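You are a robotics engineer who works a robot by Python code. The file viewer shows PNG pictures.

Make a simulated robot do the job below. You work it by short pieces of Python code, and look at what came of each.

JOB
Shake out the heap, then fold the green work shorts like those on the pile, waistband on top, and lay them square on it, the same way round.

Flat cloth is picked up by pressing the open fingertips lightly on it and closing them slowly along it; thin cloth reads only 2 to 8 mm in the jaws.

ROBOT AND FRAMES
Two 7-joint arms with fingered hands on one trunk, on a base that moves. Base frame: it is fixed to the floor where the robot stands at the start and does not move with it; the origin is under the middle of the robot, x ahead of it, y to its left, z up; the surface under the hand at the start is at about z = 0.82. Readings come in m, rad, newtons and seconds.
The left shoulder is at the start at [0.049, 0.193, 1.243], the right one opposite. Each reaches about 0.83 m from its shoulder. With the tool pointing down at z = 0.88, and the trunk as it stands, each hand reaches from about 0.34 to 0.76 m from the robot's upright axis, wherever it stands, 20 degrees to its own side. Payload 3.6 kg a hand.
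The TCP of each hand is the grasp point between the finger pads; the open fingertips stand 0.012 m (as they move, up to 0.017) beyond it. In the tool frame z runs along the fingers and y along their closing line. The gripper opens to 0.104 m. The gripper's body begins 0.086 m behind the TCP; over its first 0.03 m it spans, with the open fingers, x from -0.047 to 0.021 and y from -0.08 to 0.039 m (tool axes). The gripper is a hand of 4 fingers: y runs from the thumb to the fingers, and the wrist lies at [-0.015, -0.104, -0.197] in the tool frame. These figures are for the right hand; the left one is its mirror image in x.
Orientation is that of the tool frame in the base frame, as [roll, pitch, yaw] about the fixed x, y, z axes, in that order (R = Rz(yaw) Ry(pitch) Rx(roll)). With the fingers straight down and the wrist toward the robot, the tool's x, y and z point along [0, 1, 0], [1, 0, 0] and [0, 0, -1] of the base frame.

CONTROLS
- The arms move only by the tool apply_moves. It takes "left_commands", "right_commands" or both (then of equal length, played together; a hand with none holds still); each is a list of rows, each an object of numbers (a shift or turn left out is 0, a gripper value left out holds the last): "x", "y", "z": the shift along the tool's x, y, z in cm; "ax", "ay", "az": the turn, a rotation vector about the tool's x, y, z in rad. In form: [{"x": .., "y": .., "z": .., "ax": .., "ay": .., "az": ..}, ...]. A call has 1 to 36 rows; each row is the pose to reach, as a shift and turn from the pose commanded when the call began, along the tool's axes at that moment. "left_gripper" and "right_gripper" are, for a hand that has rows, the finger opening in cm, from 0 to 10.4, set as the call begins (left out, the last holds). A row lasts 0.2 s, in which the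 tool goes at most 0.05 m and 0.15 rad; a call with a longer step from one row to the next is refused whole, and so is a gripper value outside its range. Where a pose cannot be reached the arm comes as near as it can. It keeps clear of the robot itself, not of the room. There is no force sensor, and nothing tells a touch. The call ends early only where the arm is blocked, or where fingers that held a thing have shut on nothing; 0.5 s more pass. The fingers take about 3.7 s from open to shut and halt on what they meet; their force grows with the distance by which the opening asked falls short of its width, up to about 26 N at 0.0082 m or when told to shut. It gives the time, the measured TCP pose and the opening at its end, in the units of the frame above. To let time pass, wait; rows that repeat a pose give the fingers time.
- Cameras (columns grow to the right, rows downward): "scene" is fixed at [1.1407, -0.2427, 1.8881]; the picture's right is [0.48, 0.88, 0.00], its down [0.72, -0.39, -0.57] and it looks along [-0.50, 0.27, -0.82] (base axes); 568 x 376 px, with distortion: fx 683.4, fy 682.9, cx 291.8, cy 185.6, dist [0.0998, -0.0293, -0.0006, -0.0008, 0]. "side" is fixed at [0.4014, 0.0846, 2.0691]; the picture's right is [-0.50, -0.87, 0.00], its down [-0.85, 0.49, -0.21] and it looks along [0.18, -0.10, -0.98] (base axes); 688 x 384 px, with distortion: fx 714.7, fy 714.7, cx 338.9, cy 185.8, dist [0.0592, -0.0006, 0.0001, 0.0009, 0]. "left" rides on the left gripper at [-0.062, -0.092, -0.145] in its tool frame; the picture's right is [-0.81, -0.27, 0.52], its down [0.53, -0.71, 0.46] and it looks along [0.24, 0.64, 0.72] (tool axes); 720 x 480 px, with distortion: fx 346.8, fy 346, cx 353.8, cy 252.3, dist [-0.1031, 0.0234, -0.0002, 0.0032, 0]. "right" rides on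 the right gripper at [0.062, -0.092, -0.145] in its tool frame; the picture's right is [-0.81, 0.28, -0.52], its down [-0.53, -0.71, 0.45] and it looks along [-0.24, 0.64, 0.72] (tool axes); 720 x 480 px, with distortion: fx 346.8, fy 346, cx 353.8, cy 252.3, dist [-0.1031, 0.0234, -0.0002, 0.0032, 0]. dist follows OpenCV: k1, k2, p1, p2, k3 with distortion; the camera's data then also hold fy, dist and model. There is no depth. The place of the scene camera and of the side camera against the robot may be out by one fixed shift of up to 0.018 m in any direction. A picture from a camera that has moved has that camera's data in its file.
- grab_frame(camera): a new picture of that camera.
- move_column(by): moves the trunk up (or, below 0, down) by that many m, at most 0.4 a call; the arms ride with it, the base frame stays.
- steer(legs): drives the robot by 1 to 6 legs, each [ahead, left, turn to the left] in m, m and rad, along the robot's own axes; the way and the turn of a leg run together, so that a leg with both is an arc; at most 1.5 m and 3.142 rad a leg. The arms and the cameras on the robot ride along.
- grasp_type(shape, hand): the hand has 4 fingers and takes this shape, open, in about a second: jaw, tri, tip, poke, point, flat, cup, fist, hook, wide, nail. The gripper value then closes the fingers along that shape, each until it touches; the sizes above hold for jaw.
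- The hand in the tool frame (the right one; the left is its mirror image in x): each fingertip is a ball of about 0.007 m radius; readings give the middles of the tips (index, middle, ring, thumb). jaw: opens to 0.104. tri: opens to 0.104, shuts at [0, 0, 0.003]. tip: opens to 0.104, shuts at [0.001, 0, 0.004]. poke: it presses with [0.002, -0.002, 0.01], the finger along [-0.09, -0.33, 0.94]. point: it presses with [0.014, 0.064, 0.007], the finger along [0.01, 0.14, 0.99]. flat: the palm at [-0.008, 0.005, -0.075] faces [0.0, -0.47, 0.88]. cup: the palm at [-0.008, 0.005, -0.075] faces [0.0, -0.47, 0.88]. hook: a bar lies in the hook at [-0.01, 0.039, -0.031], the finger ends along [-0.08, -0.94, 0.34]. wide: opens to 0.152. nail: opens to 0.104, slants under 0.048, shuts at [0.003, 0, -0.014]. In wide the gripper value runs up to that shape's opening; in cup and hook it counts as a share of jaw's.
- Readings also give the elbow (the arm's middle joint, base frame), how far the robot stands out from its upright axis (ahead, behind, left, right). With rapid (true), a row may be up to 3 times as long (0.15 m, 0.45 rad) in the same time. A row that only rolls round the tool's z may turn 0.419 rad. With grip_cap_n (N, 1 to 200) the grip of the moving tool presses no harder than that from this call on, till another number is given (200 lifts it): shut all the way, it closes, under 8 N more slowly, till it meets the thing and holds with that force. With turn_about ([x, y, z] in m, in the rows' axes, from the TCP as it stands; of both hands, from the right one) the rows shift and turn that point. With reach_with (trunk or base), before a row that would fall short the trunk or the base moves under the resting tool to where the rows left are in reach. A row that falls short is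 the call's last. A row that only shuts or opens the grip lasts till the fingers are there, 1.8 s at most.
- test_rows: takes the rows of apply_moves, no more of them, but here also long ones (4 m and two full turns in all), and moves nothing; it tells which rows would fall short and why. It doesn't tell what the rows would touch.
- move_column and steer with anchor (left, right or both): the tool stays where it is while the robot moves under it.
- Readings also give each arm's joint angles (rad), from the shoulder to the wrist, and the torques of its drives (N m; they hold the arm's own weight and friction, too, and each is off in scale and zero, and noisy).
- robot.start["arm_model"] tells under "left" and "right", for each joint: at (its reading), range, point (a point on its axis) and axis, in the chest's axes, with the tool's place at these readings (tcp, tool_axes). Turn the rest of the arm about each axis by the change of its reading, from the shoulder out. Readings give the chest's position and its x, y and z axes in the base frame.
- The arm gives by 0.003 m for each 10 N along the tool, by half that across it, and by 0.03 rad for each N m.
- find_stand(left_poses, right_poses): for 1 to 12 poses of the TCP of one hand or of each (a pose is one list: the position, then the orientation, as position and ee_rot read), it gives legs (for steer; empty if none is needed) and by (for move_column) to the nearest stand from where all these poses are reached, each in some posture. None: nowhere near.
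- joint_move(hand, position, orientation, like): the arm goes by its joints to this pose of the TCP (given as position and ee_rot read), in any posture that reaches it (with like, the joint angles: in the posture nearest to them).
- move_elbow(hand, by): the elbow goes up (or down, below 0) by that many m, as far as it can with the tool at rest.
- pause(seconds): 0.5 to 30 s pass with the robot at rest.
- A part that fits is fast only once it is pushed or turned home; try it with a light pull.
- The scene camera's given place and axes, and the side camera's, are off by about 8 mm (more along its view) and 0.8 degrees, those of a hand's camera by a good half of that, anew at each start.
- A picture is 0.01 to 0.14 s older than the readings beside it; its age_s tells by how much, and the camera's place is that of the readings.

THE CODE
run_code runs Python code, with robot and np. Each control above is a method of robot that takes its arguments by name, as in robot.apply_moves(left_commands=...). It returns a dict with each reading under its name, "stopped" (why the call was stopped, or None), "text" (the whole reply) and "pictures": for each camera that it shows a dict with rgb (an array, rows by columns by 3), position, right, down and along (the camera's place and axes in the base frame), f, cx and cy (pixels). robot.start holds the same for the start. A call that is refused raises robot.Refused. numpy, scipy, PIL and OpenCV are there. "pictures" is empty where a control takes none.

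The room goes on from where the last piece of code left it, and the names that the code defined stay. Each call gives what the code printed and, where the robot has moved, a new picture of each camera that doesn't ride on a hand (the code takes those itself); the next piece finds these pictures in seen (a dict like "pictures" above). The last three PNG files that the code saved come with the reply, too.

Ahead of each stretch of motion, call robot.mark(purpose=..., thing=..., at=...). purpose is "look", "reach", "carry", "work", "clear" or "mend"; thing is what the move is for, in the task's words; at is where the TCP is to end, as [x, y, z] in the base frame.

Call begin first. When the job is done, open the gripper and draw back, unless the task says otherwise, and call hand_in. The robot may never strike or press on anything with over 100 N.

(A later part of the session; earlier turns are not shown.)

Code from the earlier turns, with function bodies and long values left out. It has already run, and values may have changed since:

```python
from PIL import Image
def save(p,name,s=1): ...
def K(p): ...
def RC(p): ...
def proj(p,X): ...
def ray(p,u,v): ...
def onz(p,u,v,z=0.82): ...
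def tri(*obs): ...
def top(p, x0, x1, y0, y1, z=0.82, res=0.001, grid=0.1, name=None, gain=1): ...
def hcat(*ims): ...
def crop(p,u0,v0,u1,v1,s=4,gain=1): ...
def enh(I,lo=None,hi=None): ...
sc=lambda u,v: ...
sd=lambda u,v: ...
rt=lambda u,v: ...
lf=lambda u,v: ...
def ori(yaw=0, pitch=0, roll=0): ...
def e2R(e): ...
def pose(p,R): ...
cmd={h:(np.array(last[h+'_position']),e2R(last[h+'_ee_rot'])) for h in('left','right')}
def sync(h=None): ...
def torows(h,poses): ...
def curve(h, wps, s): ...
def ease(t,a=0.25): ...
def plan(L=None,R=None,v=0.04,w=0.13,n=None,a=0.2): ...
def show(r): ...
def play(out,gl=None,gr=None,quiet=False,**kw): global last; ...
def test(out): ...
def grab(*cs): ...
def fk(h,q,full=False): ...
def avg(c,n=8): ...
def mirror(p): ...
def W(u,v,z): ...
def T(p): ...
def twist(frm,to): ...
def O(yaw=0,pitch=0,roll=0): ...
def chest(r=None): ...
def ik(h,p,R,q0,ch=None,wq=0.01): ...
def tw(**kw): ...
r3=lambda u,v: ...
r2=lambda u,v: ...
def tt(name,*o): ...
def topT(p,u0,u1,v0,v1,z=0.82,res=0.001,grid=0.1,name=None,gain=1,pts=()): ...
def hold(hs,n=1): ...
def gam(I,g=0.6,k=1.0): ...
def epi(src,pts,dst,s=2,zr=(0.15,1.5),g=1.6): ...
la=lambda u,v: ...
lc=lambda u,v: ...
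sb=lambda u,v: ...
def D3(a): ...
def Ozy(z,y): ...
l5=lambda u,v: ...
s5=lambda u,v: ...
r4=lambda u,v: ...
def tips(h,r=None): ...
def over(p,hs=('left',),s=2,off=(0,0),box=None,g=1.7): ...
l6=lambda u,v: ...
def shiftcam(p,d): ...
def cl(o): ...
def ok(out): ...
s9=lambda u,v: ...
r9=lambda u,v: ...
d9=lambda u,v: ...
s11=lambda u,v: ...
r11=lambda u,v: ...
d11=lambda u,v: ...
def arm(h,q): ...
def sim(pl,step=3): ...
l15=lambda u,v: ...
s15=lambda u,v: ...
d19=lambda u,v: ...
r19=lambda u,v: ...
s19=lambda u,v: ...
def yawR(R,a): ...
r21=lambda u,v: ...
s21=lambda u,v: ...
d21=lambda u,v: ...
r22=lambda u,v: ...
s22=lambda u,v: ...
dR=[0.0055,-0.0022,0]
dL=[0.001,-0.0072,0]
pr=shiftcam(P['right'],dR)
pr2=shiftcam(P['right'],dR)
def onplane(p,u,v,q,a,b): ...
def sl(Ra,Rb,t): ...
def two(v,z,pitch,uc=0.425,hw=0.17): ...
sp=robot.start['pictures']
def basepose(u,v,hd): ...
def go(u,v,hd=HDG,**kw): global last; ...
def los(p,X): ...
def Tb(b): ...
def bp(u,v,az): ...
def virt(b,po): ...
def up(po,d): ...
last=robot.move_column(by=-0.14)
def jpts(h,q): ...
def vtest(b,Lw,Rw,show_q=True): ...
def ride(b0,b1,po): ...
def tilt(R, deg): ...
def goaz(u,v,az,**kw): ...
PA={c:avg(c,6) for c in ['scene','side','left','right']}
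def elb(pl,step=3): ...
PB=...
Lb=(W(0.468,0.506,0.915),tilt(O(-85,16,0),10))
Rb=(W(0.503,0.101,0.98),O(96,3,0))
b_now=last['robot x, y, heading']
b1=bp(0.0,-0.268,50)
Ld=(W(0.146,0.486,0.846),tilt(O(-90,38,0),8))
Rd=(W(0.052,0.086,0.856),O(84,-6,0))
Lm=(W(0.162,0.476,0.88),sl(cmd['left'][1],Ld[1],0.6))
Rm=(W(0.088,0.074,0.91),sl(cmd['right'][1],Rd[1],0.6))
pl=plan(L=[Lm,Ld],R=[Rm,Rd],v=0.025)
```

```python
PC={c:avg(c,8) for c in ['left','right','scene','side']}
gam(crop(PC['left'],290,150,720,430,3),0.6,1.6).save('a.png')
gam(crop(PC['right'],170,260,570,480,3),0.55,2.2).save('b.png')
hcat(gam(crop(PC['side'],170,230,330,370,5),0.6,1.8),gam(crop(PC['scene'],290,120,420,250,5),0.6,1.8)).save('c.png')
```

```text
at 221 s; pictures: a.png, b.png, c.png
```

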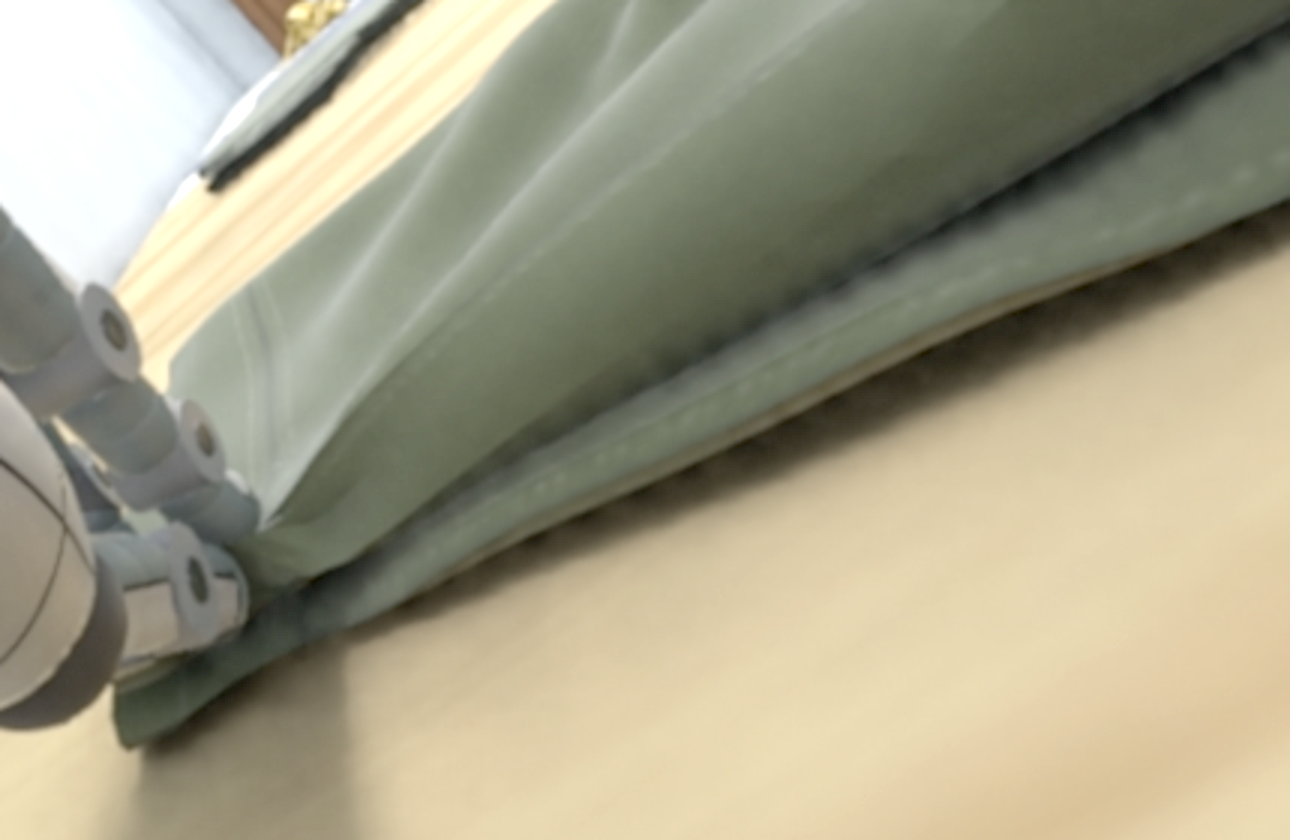

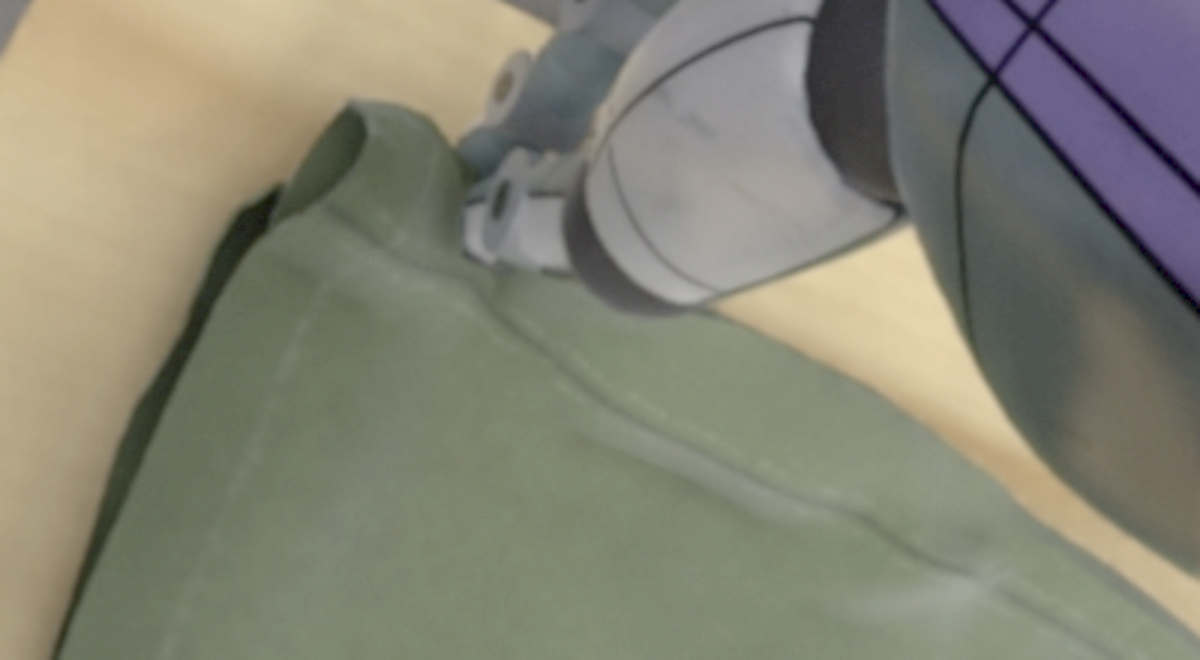

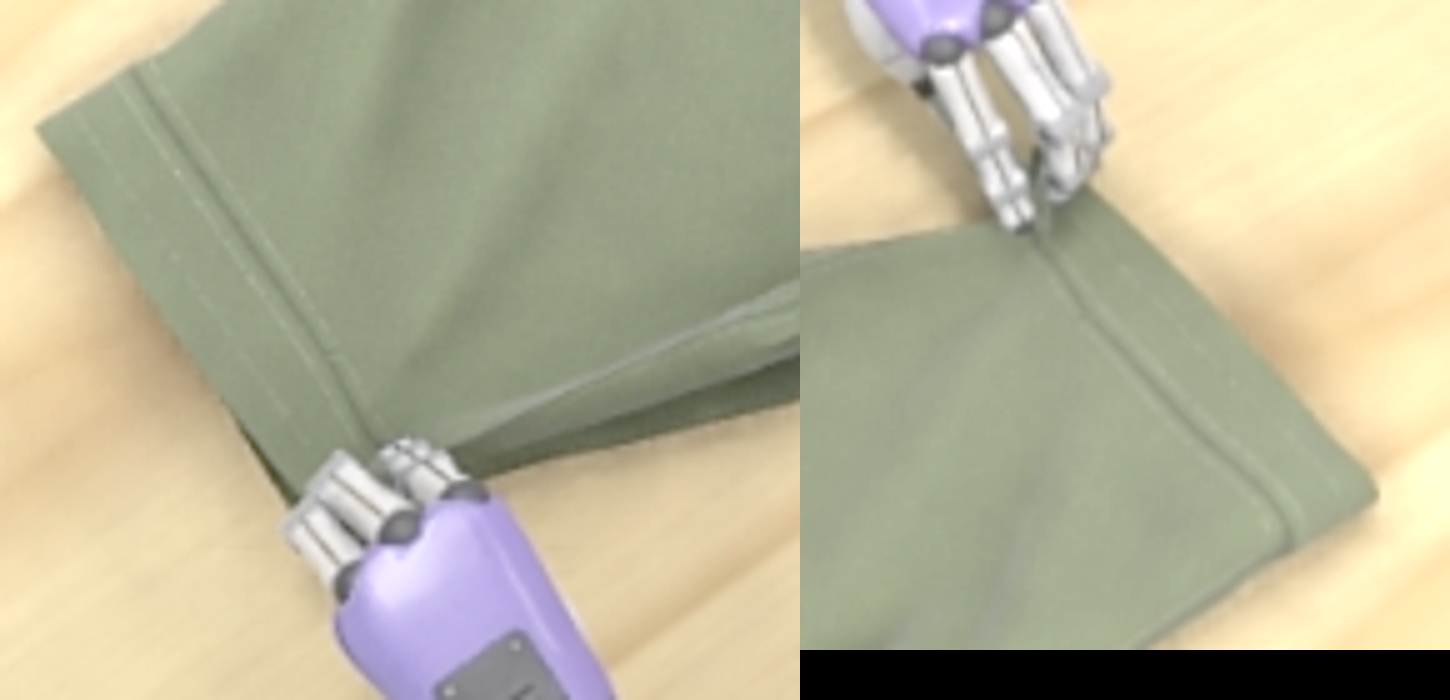

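```python
pl=plan(L=[(W(0.152,0.485,0.845),cmd['left'][1])],R=[(W(0.059,0.087,0.854),cmd['right'][1])],n=2)
robot.mark(purpose='clear',thing='green work shorts, folded lengthwise',at=W(0.08,0.09,0.96).tolist())
pl={h:v_+[v_[-1]]*4 for h,v_ in pl.items()}
if ok(pl):
    play(pl,gl=3.0,gr=3.0)
    La=(W(0.125,0.475,0.875),cmd['left'][1]); Lb=(W(0.11,0.44,0.95),tilt(O(-75,28,0),5))
    Ra=(W(0.05,0.088,0.885),cmd['right'][1]); Rb=(W(0.09,0.10,0.96),O(72,0,0))
    pl=plan(L=[La,Lb],R=[Ra,Rb],v=0.03); elb(pl)
    if ok(pl): play(pl)
    PC={c:avg(c,4) for c in ['left','right','scene','side']}
    hcat(gam(crop(PC['left'],0,0,720,480,1),0.7,1.5),gam(crop(PC['right'],0,0,720,480,1),0.6,2)).save('b.png')
    hcat(topT(PC['side'],-0.05,0.45,-0.02,0.6,0.83,0.0008,gain=1.4),topT(PC['scene'],-0.05,0.45,-0.02,0.6,0.83,0.0008,gain=1.5)).save('a.png')
```

```text
t=222.1 stopped: None
  left [0.498 0.198 0.846] err [-0.7 -0.   0.6] rot err 0.007 open 0.0308 q [ 1.59  0.62 -0.16  0.4   1.77 -1.35 -1.75]
  right [ 0.444 -0.207  0.854] err [-0.2 -0.1  0.2] rot err 0.005 open 0.0319 q [ 1.75 -0.02 -1.33  1.74  1.45 -1.39 -0.48]
left elbow min z [-0.181  0.172  0.947] end [-0.208  0.167  0.957] q [ 1.15  0.92 -0.05  1.46  1.57 -1.09 -0.75] e 0.000
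right elbow min z [ 0.355 -0.082  0.99 ] end [ 0.387 -0.091  1.028] q [ 1.87  0.06 -1.11  1.8   1.56 -1.43 -0.27] e 0.000
t=224.1 stopped: None
  left [0.461 0.149 0.95 ] err [-0.2 -0.2 -0.4] rot err 0.004 open 0.0283 q [ 1.15  0.97 -0.12  1.47  1.63 -1.03 -0.75]
  right [ 0.473 -0.191  0.96 ] err [-0.6 -0.1 -0. ] rot err 0.003 open 0.0319 q [ 1.96  0.1  -1.21  1.81  1.65 -1.32 -0.27]
at 224 s; pictures: scene, side, b.png, a.png
```

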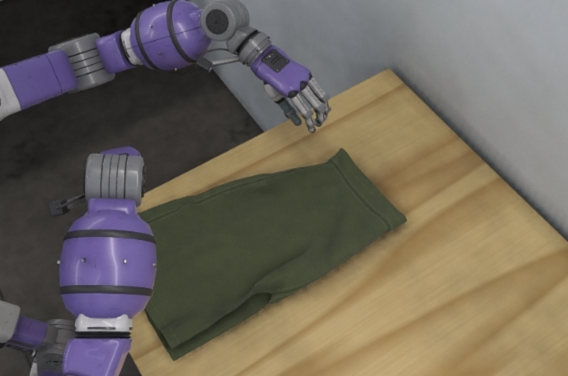

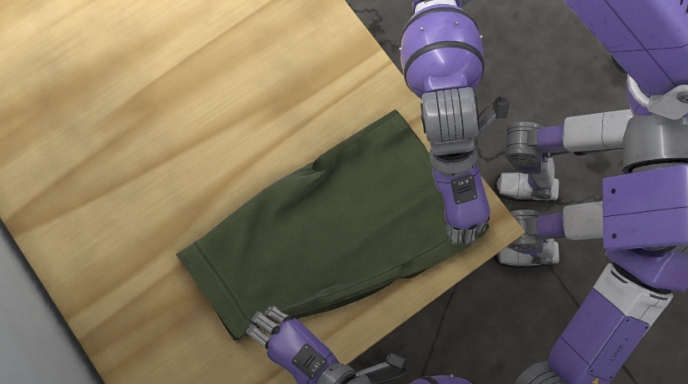

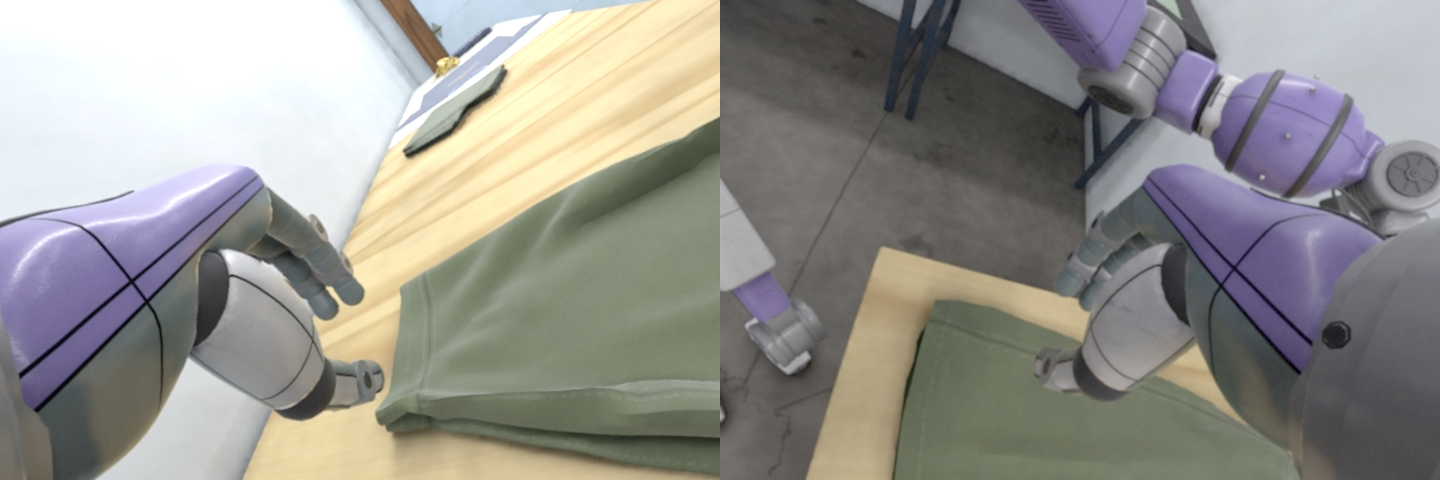

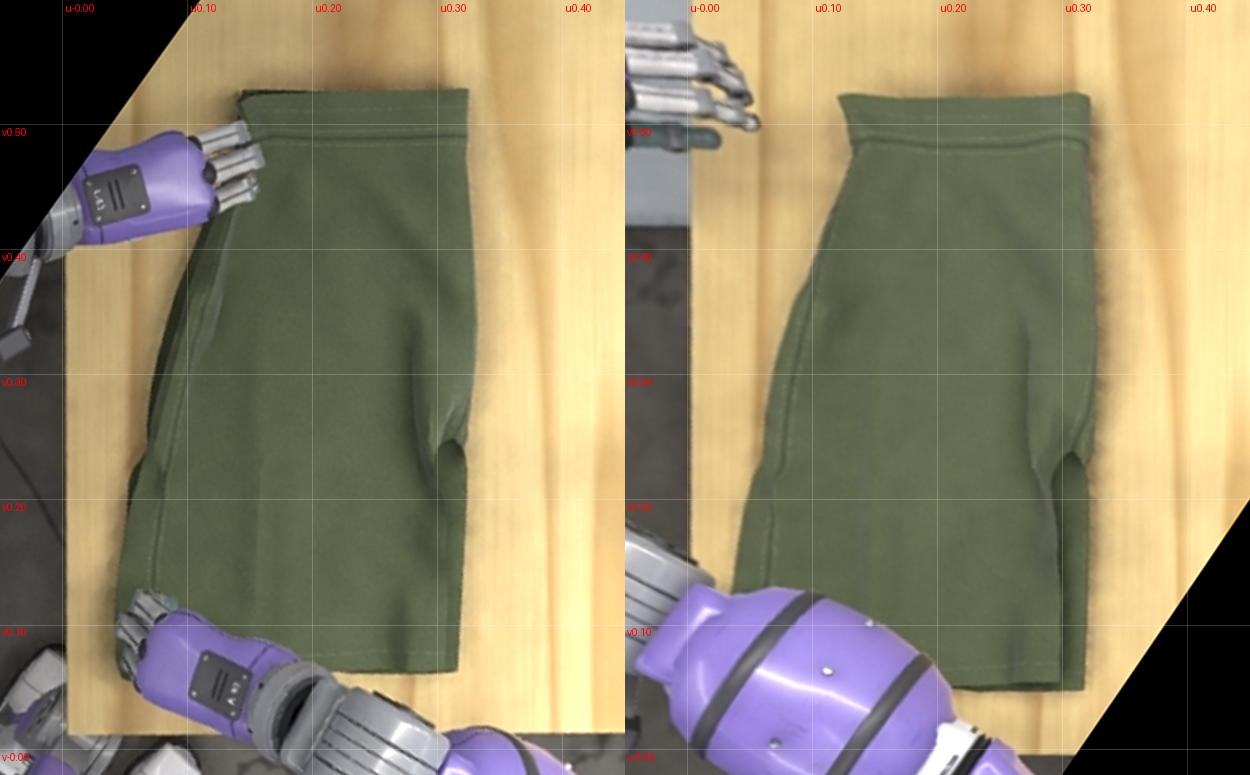

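```python
views=[PA['right'],PA['left'],PB['left'],pr2,pr,shiftcam(sp['left'],dL)]
ims=[topT(v_,0.82,1.32,0.18,0.66,0.843,0.0011,0.1,gain=1.4 if i in(0,3,4) else 1.0,pts=[(1.155,0.247),(0.975,0.31),(0.995,0.595),(1.26,0.495),(0.88,0.42)]) for i,v_ in enumerate(views)]
a=hcat(*ims[:3]); b=hcat(*ims[3:]); o=Image.new('RGB',(a.width,a.height*2)); o.paste(a,(0,0)); o.paste(b,(0,a.height)); o.save('a.png')
hcat(gam(crop(PA['right'],260,90,440,260,4),0.6,2.2),gam(crop(PB['left'],200,0,370,120,4),0.8,1.2)).save('b.png')
hcat(gam(crop(pr2,140,0,320,130,4),0.6,2),gam(crop(pr,420,0,660,110,3),0.6,2)).save('c.png')
```

```text
at 224 s; pictures: a.png, b.png, c.png
```

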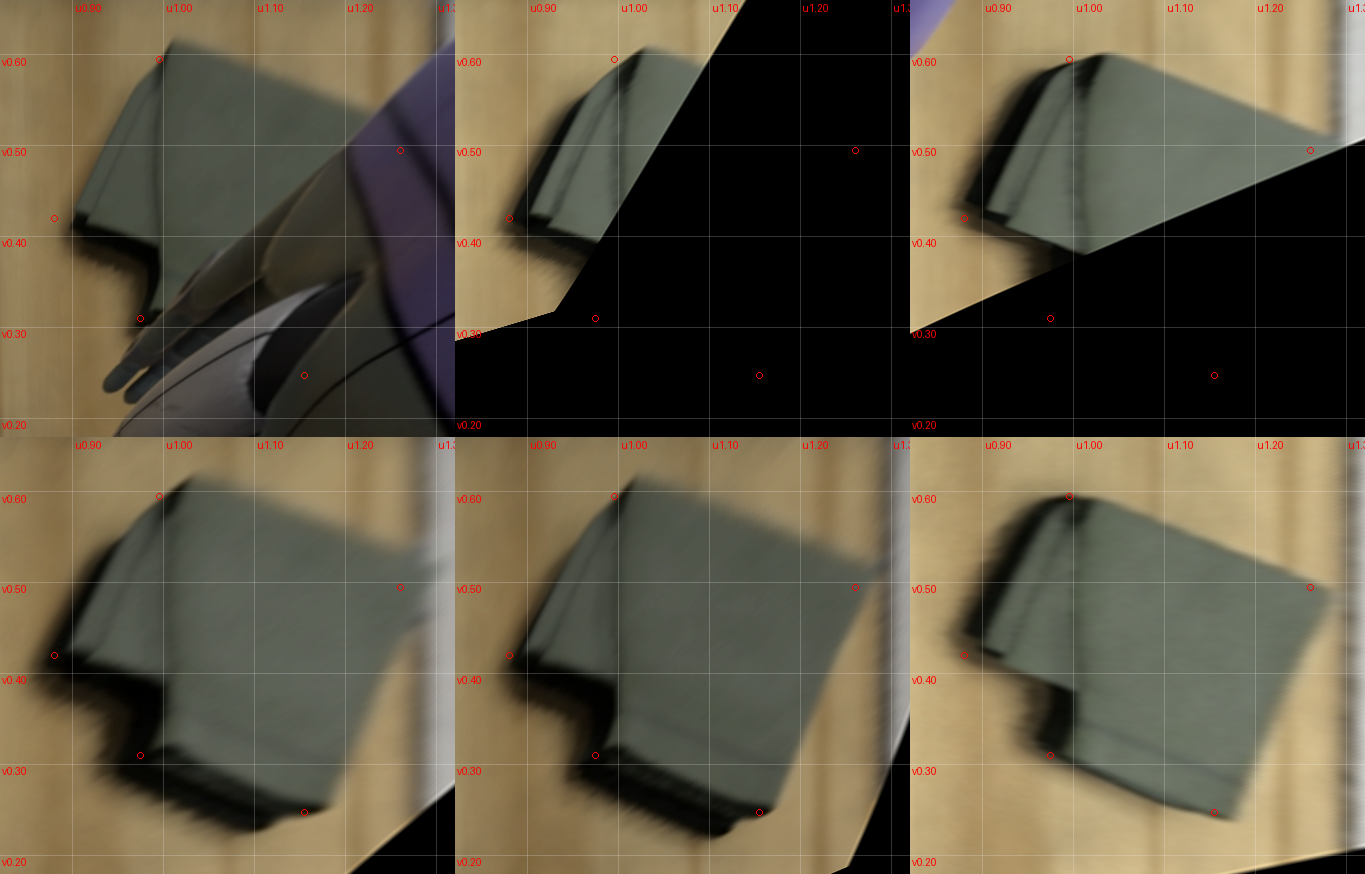

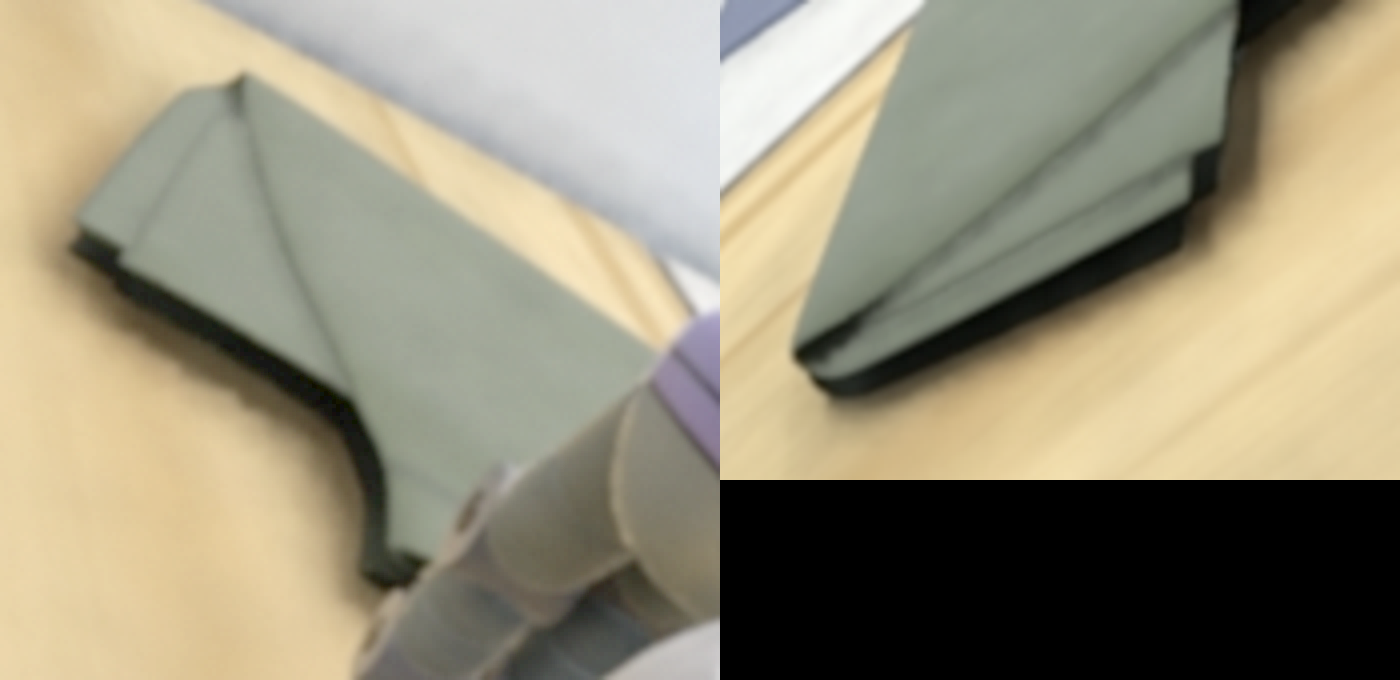

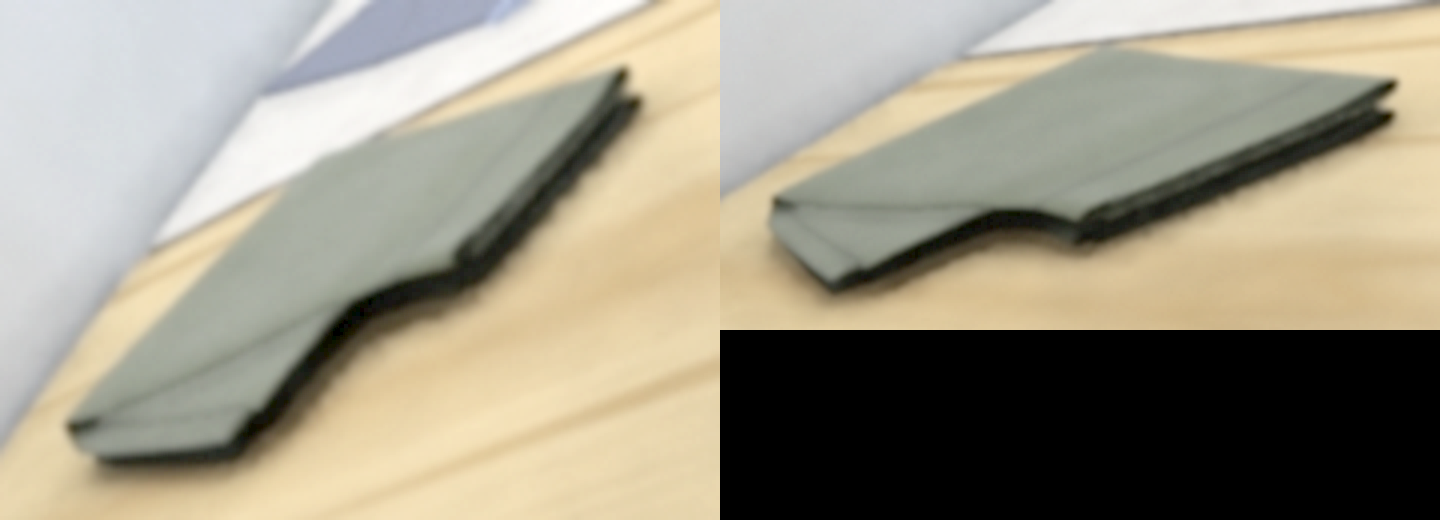

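```python
def pair(uL,uR,v,z,pit,yin=14,rol=0,vR=None,zR=None):
    return (W(uL,v,z),O(-yin,pit,rol)),(W(uR,v if vR is None else vR,z if zR is None else zR),O(yin,pit,-rol))
print(np.round(T(W(0,0,0)+O(0,0,10)[:,2])-T(W(0,0,0)),2))
b0=bp(0.232,-0.222,90); b1=bp(0.232,-0.54,90)
for yin in (12,20):
    a=pair(0.165,0.30,0.47,0.93,0,yin); g_=pair(0.165,0.30,0.515,0.8365,-5,yin); m=pair(0.165,0.30,0.41,0.96,10,yin)
    print(yin,'grasp',vtest(b0,[a[0],g_[0]],[a[1],g_[1]]))
    m2=[ride(b0,b1,x_) for x_ in m]; e=pair(0.165,0.30,-0.005,0.855,25,yin)
    print('   lay',vtest(b1,[m2[0],e[0]],[m2[1],e[1]]))
```

```text
[-0.17 -0.   -0.98]
12 grasp (21 rows) every row is in reach
      left q [ 1.8   0.05 -0.75  0.69  0.62 -1.19  0.2 ] e 0.000 elbow [0.04  0.16  1.015] wrist [0.132 0.433 1.042]
      right q [ 1.93  0.19 -1.26  0.75  1.04 -1.07  0.37] e 0.000 elbow [0.455 0.17  1.043] wrist [0.333 0.433 1.042]
   lay (22 rows) every row is in reach
      left q [ 1.05  0.56 -0.75  2.25  0.07 -1.31  0.78] e 0.000 elbow [-0.109 -0.314  0.866] wrist [ 0.113 -0.176  0.99 ]
      right q [ 1.47  0.8  -1.24  2.26  0.11 -1.29  1.23] e 0.000 elbow [ 0.627 -0.26   0.959] wrist [ 0.352 -0.176  0.99 ]
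20 grasp (19 rows) every row is in reach
      left q [ 1.82  0.06 -0.75  0.63  0.73 -1.16  0.01] e 0.000 elbow [0.039 0.162 1.021] wrist [0.121 0.439 1.042]
      right q [ 1.93  0.19 -1.24  0.7   1.13 -1.04  0.16] e 0.000 elbow [0.454 0.171 1.045] wrist [0.344 0.438 1.042]
   lay (21 rows) every row is in reach
      left q [ 1.02  0.59 -0.67  2.23  0.23 -1.18  0.63] e 0.000 elbow [-0.121 -0.324  0.868] wrist [ 0.09  -0.167  0.99 ]
      right q [ 1.4   0.85 -1.15  2.25  0.2  -1.1   1.08] e 0.000 elbow [ 0.641 -0.277  0.958] wrist [ 0.375 -0.167  0.99 ]
at 224 s; pictures: scene, side
```

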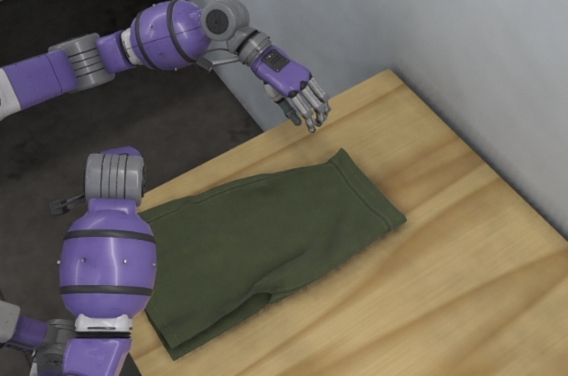

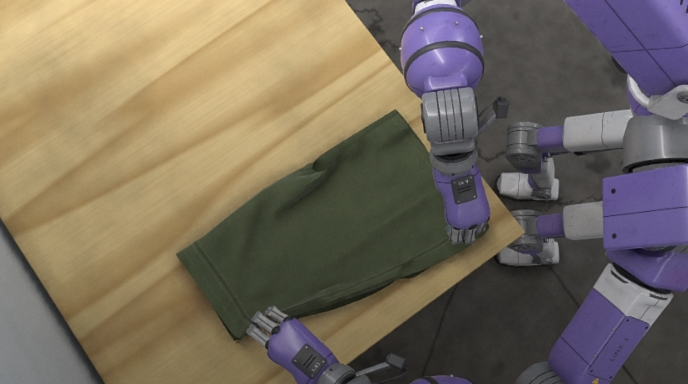

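```python
robot.mark(purpose='reach',thing='waistband of the green work shorts',at=W(0.30,0.515,0.837).tolist())
goaz(0.232,-0.228,90)
PD={c:avg(c,6) for c in ['left','right','scene','side']}
hcat(topT(PD['side'],-0.05,0.45,-0.02,0.6,0.83,0.0008,0.05,gain=1.5),topT(PD['scene'],-0.05,0.45,-0.02,0.6,0.83,0.0008,0.05,gain=1.6)).save('a.png')
hcat(gam(crop(PD['left'],0,0,720,480,1),0.7,1.5),gam(crop(PD['right'],0,0,720,480,1),0.6,2)).save('b.png')
```

```text
leg [ 0.123 -0.21   0.698]
None base [ 0.23  -0.228  0.   ] 1.687 L [-0.148  0.386  0.95 ] R [0.058 0.115 0.96 ]
at 227 s; pictures: scene, side, a.png, b.png
```

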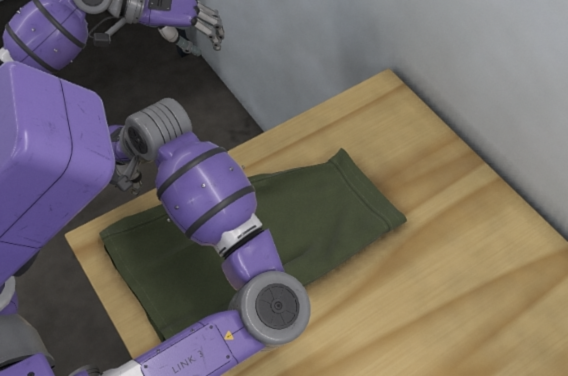

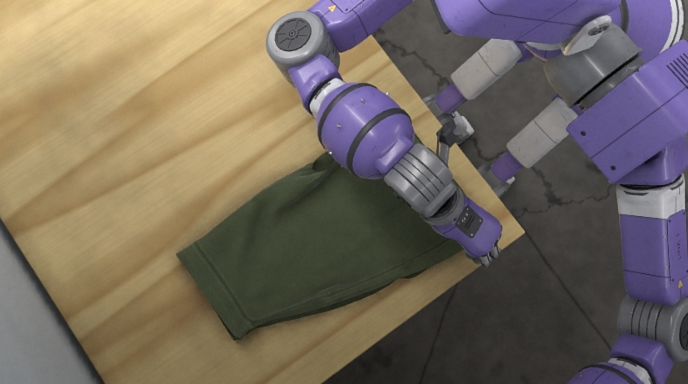

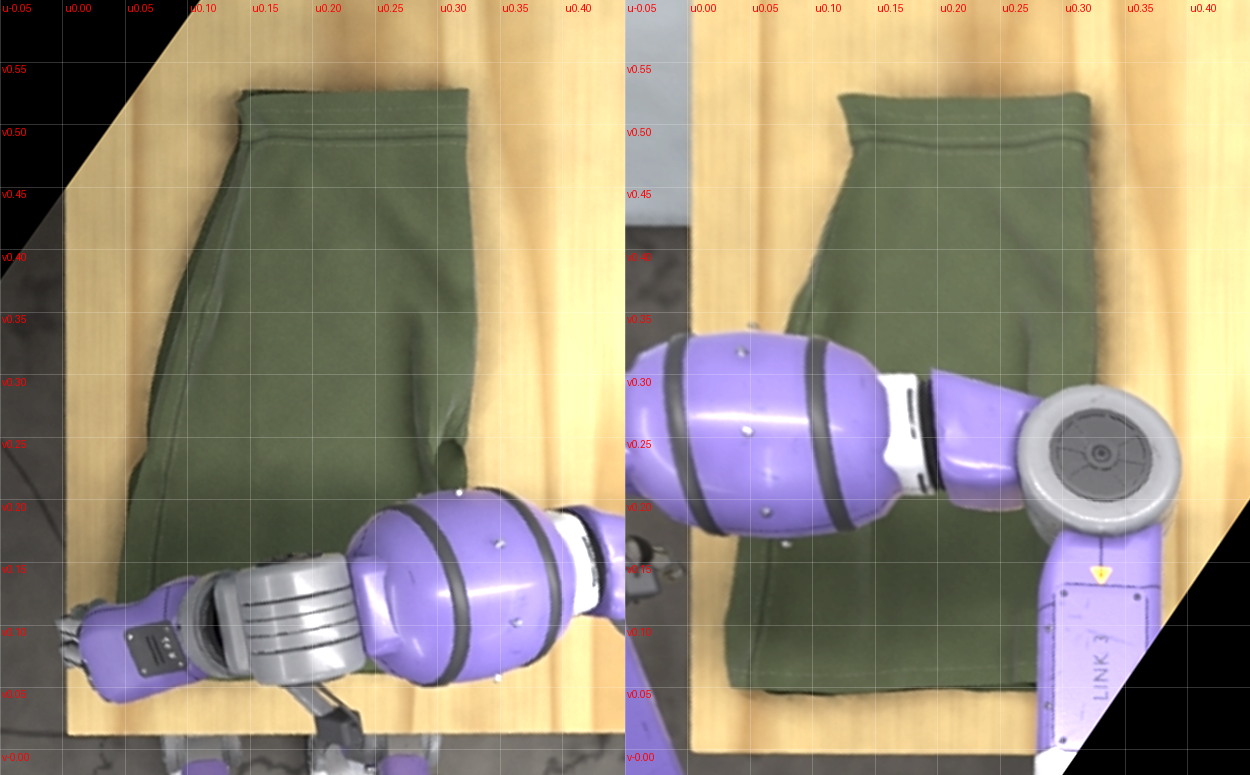

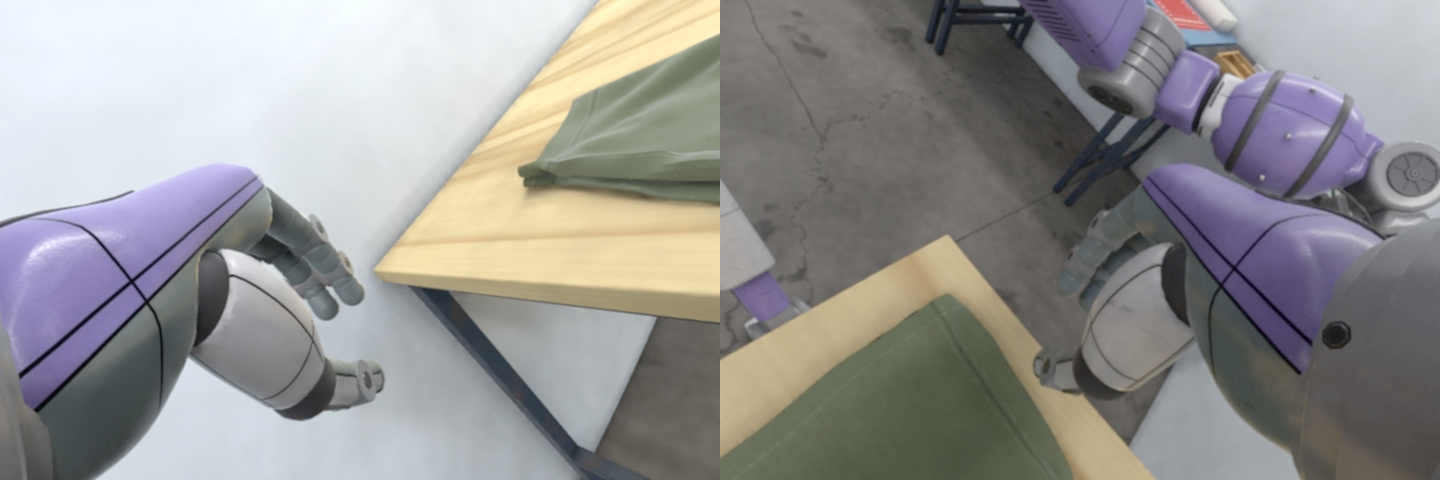

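```python
gL,gR=pair(0.168,0.297,0.511,0.837,-5,15)
pl=plan(L=[(W(0.02,0.44,0.945),sl(cmd['left'][1],gL[1],0.55)),up(gL,0.062)],R=[(W(0.24,0.33,0.955),sl(cmd['right'][1],gR[1],0.55)),up(gR,0.062)])
elb(pl); print(len(pl['left']))
if ok(pl):
    play(pl,gl=4.2,gr=4.2)
    PE={c:avg(c,6) for c in ['left','right']}
    PE['left']=shiftcam(PE['left'],dL); PE['right']=shiftcam(PE['right'],dR)
    hcat(over(PE['left'],('left',),1,g=1.5),over(PE['right'],('right',),1,g=1.8)).save('c.png')
    hcat(topT(PE['left'],0.08,0.38,0.36,0.6,0.832,0.0005,0.05,gain=1.4),topT(PE['right'],0.08,0.38,0.36,0.6,0.832,0.0005,0.05,gain=1.9)).save('a.png')
    print(T(last['left_elbow']),T(last['right_elbow']))
```

```text
left elbow min z [-0.22  -0.033  0.967] end [0.043 0.16  1.054] q [ 1.93  0.03 -0.76  0.63  0.71 -1.26  0.13] e 0.000
right elbow min z [0.495 0.161 1.055] end [0.456 0.17  1.078] q [ 2.04  0.22 -1.27  0.76  1.15 -1.15  0.3 ] e 0.000
17
t=230.6 stopped: None
  left [0.512 0.226 0.899] err [ 0.3  0.5 -0.3] rot err 0.004 open 0.0385 q [ 1.94  0.03 -0.79  0.63  0.73 -1.26  0.13]
  right [0.642 0.238 0.899] err [ 1.2  0.2 -0.2] rot err 0.004 open 0.0426 q [ 2.04  0.22 -1.26  0.76  1.13 -1.16  0.29]
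[0.043 0.161 1.056] [0.456 0.17  1.077]
at 231 s; pictures: scene, side, c.png, a.png
```

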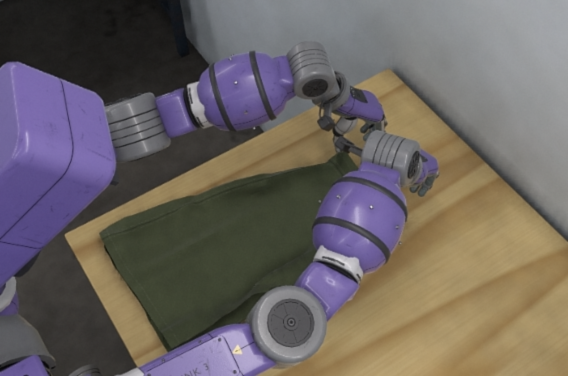

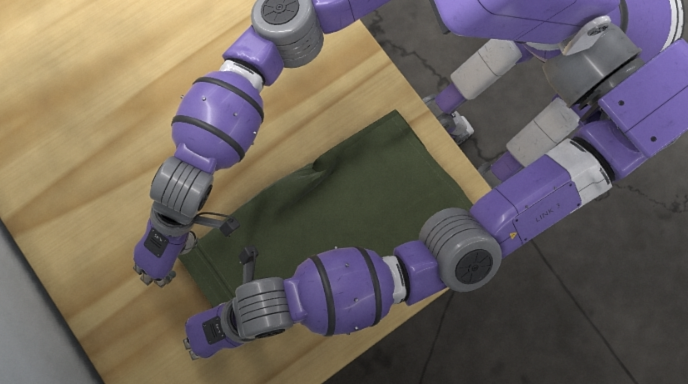

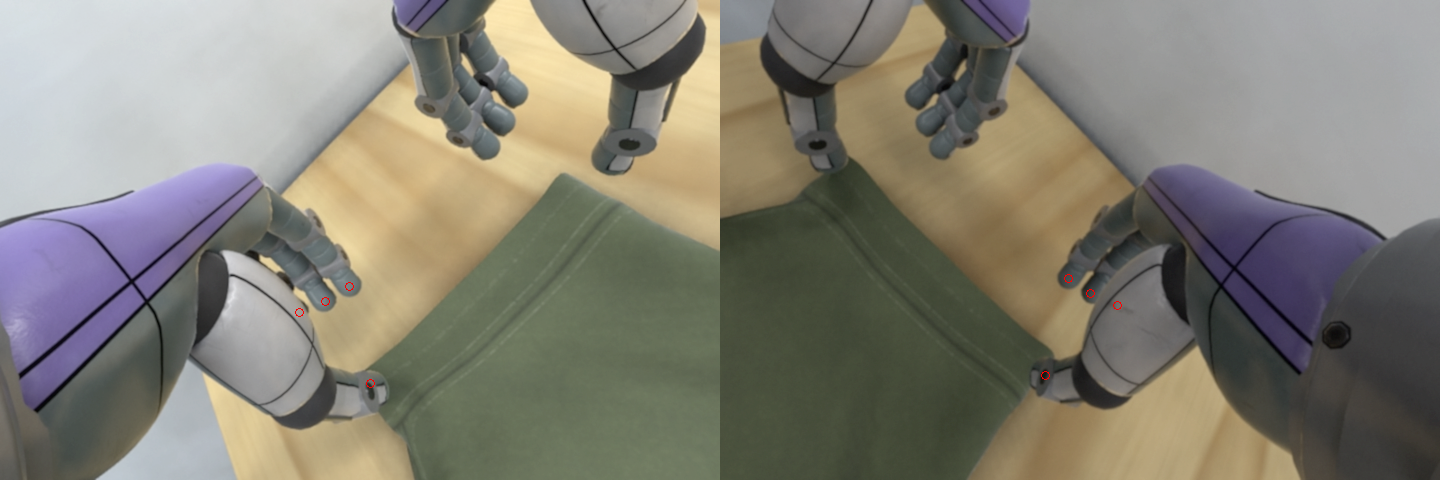

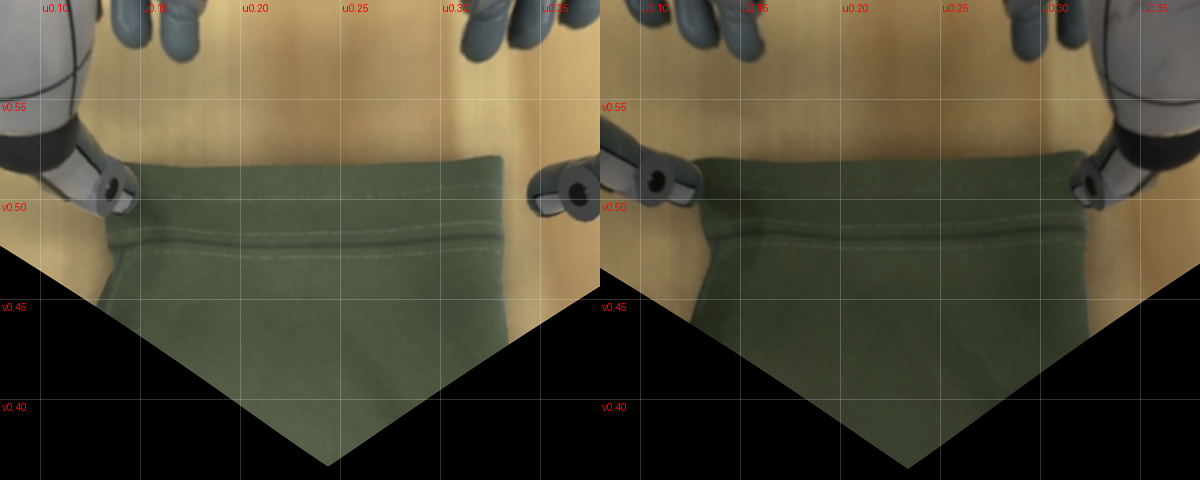

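```python
gL,gR=pair(0.171,0.291,0.511,0.8365,-5,15)
pl=plan(L=[up(gL,0.022),gL],R=[up(gR,0.022),gR],v=0.018)
if ok(pl):
    play(pl)
    PC={c:avg(c,3) for c in ['left','right']}
    hcat(gam(crop(PC['left'],220,0,720,480,1),0.7,1.5),gam(crop(PC['right'],0,0,500,480,1),0.6,2)).resize((1400,672)).save('a.png')
    print(T(tips('left')[0]),T(tips('left')[3]),T(tips('right')[0]),T(tips('right')[3]))
```

```text
t=232.1 stopped: None
  left [0.515 0.227 0.836] err [ 0.1  0.7 -0.5] rot err 0.004 open 0.0387 q [ 1.85  0.01 -0.79  0.57  0.7  -1.14  0.12]
  right [0.635 0.237 0.837] err [ 0.8 -0.   0.4] rot err 0.004 open 0.0426 q [ 1.94  0.19 -1.26  0.72  1.08 -1.06  0.3 ]
[0.184 0.537 0.83 ] [0.164 0.484 0.836] [0.279 0.536 0.831] [0.3   0.483 0.836]
at 232 s; pictures: scene, side, a.png
```

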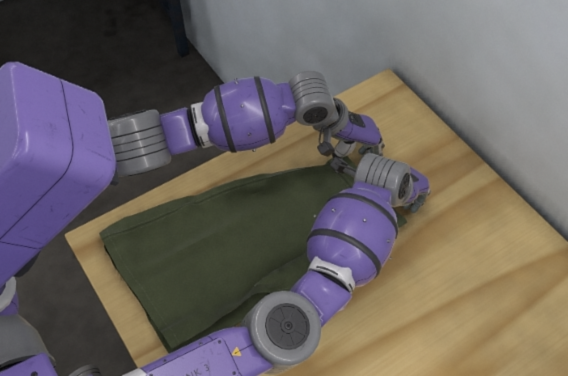

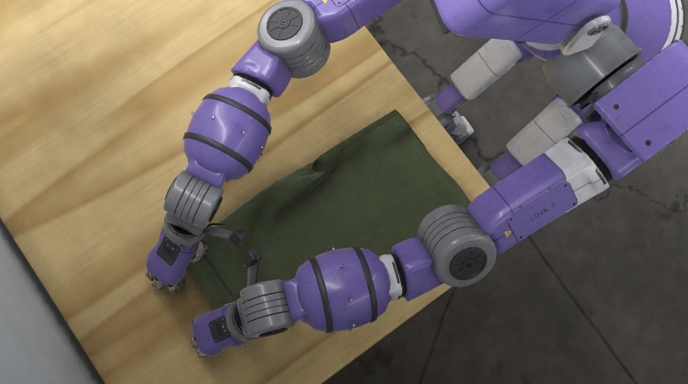

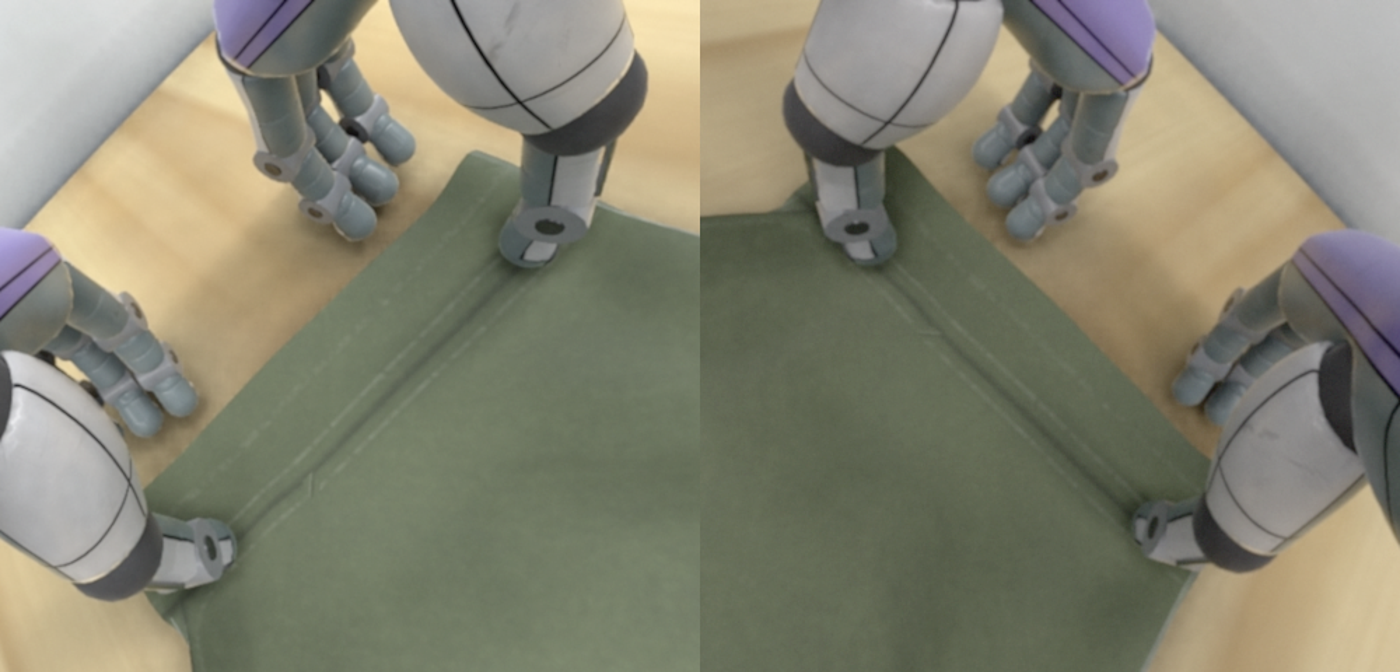

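```python
def sweep(h,dist,dz,n):
    p_,R_=cmd[h]; y_=R_[:,1].copy(); y_[2]=0; y_/=np.linalg.norm(y_)
    return [(p_-y_*dist*min(1,(i+1)/(n-1))+np.array([0,0,dz]),R_) for i in range(n)]
pl={'left':sweep('left',0.017,-0.0036,9),'right':sweep('right',0.018,-0.0036,9)}
if ok(pl):
    play(pl,gl=0,gr=0)
    PC={c:avg(c,3) for c in ['left','right']}
    hcat(gam(crop(PC['left'],220,0,720,480,1),0.7,1.5),gam(crop(PC['right'],0,0,500,480,1),0.6,2)).resize((1400,672)).save('a.png')
    print(last['left_fingertips'],last['right_fingertips'])
```

```text
t=234.5 stopped: None
  left [0.515 0.211 0.836] err [2.2 1.3 3.4] rot err 0.004 open 0.0 q [ 1.77  0.09 -0.8   0.79  0.68 -1.22  0.2 ]
  right [0.641 0.221 0.836] err [-0.1  0.2  3.5] rot err 0.004 open 0.0 q [ 1.93  0.28 -1.32  0.9   1.08 -1.07  0.41]
[[-0.0049, 0.0009, 0.0029], [0.0097, 0.0013, 0.0039], [0.0273, 0.0001, -0.0001], [-0.0002, -0.0125, 0.0031]] [[0.0058, 0.0043, 0.005], [-0.0118, 0.0041, 0.0047], [-0.0282, 0.0004, 0.0009], [0.0008, -0.0101, 0.0034]]
at 235 s; pictures: scene, side, a.png
```

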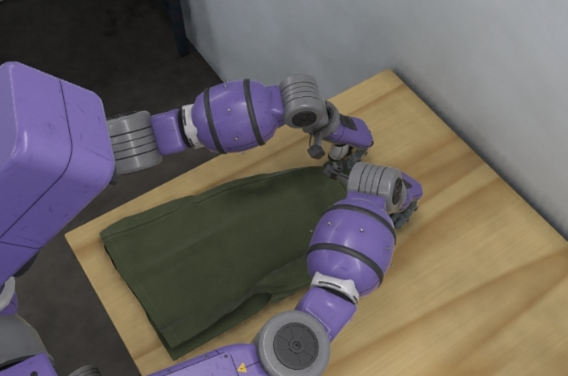

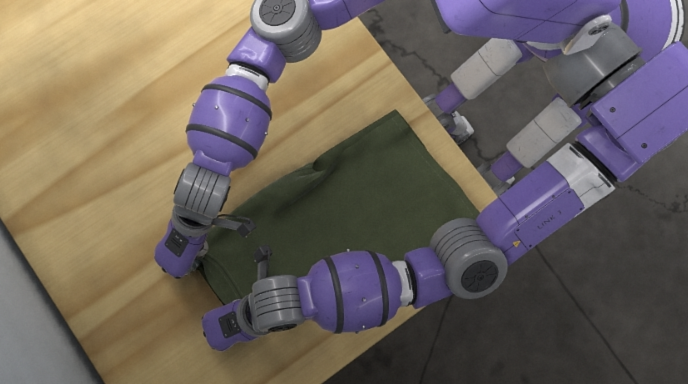

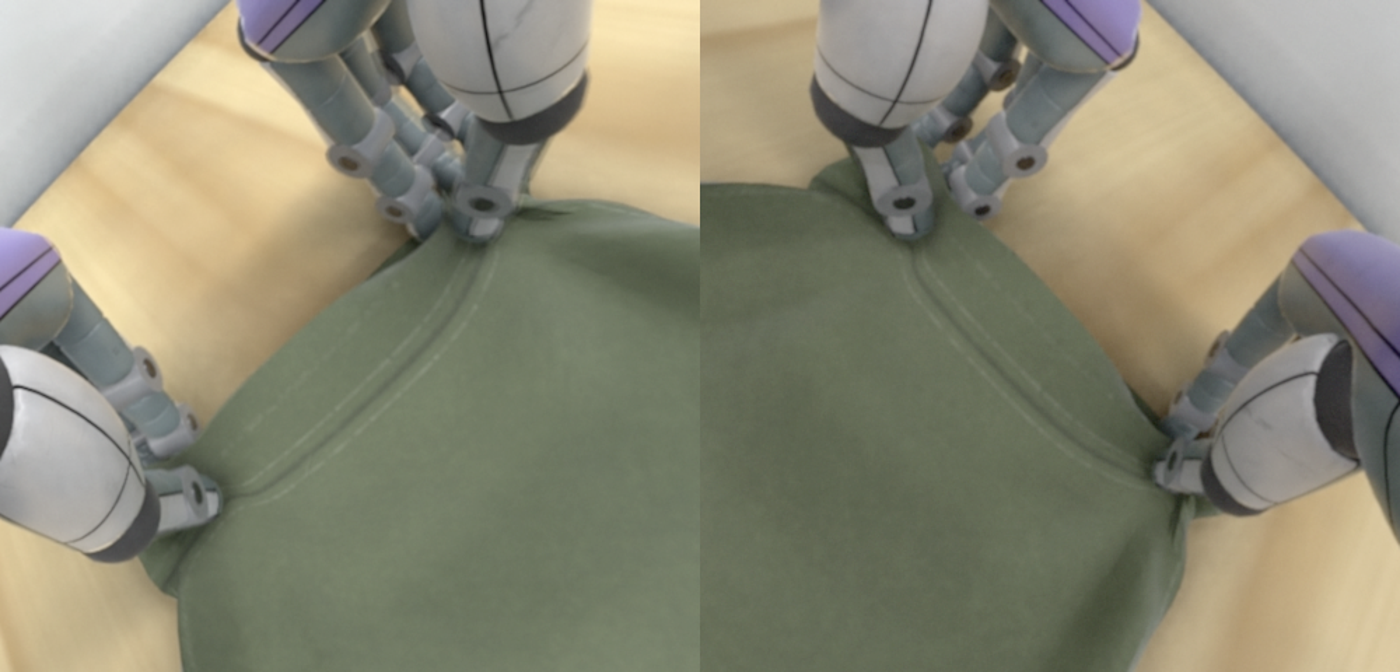

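```python
uL=T(cmd['left'][0])[0]; uR=T(cmd['right'][0])[0]; print(uL,uR,T(cmd['left'][0]))
a=pair(uL,uR,0.483,0.868,0,15); m=pair(uL,uR,0.405,0.955,12,15)
pl=plan(L=[a[0],m[0]],R=[a[1],m[1]],v=0.022); elb(pl)
if ok(pl):
    robot.mark(purpose='work',thing='fold the waistband of the green work shorts over onto the legs',at=W(uR,0.0,0.855).tolist())
    play(pl)
    PC={c:avg(c,3) for c in ['left','right','scene','side']}
    hcat(gam(crop(PC['left'],0,0,720,480,1),0.7,1.5),gam(crop(PC['right'],0,0,720,480,1),0.6,2)).save('b.png')
    hcat(gam(crop(PC['side'],150,150,380,370,3),0.6,1.6),gam(crop(PC['scene'],220,80,450,300,3),0.6,1.6)).save('a.png')
```

```text
0.16660007623325726 0.2956587428118454 [0.167 0.495 0.833]
left elbow min z [-0.066  0.112  0.965] end [-0.066  0.112  0.965] q [ 1.59  0.38 -0.72  1.76  0.57 -1.5   0.54] e 0.000
right elbow min z [0.482 0.161 1.043] end [0.588 0.123 1.061] q [ 1.95  0.66 -1.24  1.8   0.82 -1.24  0.89] e 0.000
t=237.1 stopped: None
  left [0.522 0.121 0.955] err [ 0.6  0.6 -0.3] rot err 0.005 open 0.0 q [ 1.62  0.41 -0.76  1.75  0.6  -1.48  0.57]
  right [0.65  0.133 0.955] err [ 1.   0.  -0.3] rot err 0.000 open 0.0 q [ 1.97  0.67 -1.26  1.8   0.83 -1.23  0.9 ]
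at 237 s; pictures: scene, side, b.png, a.png
```

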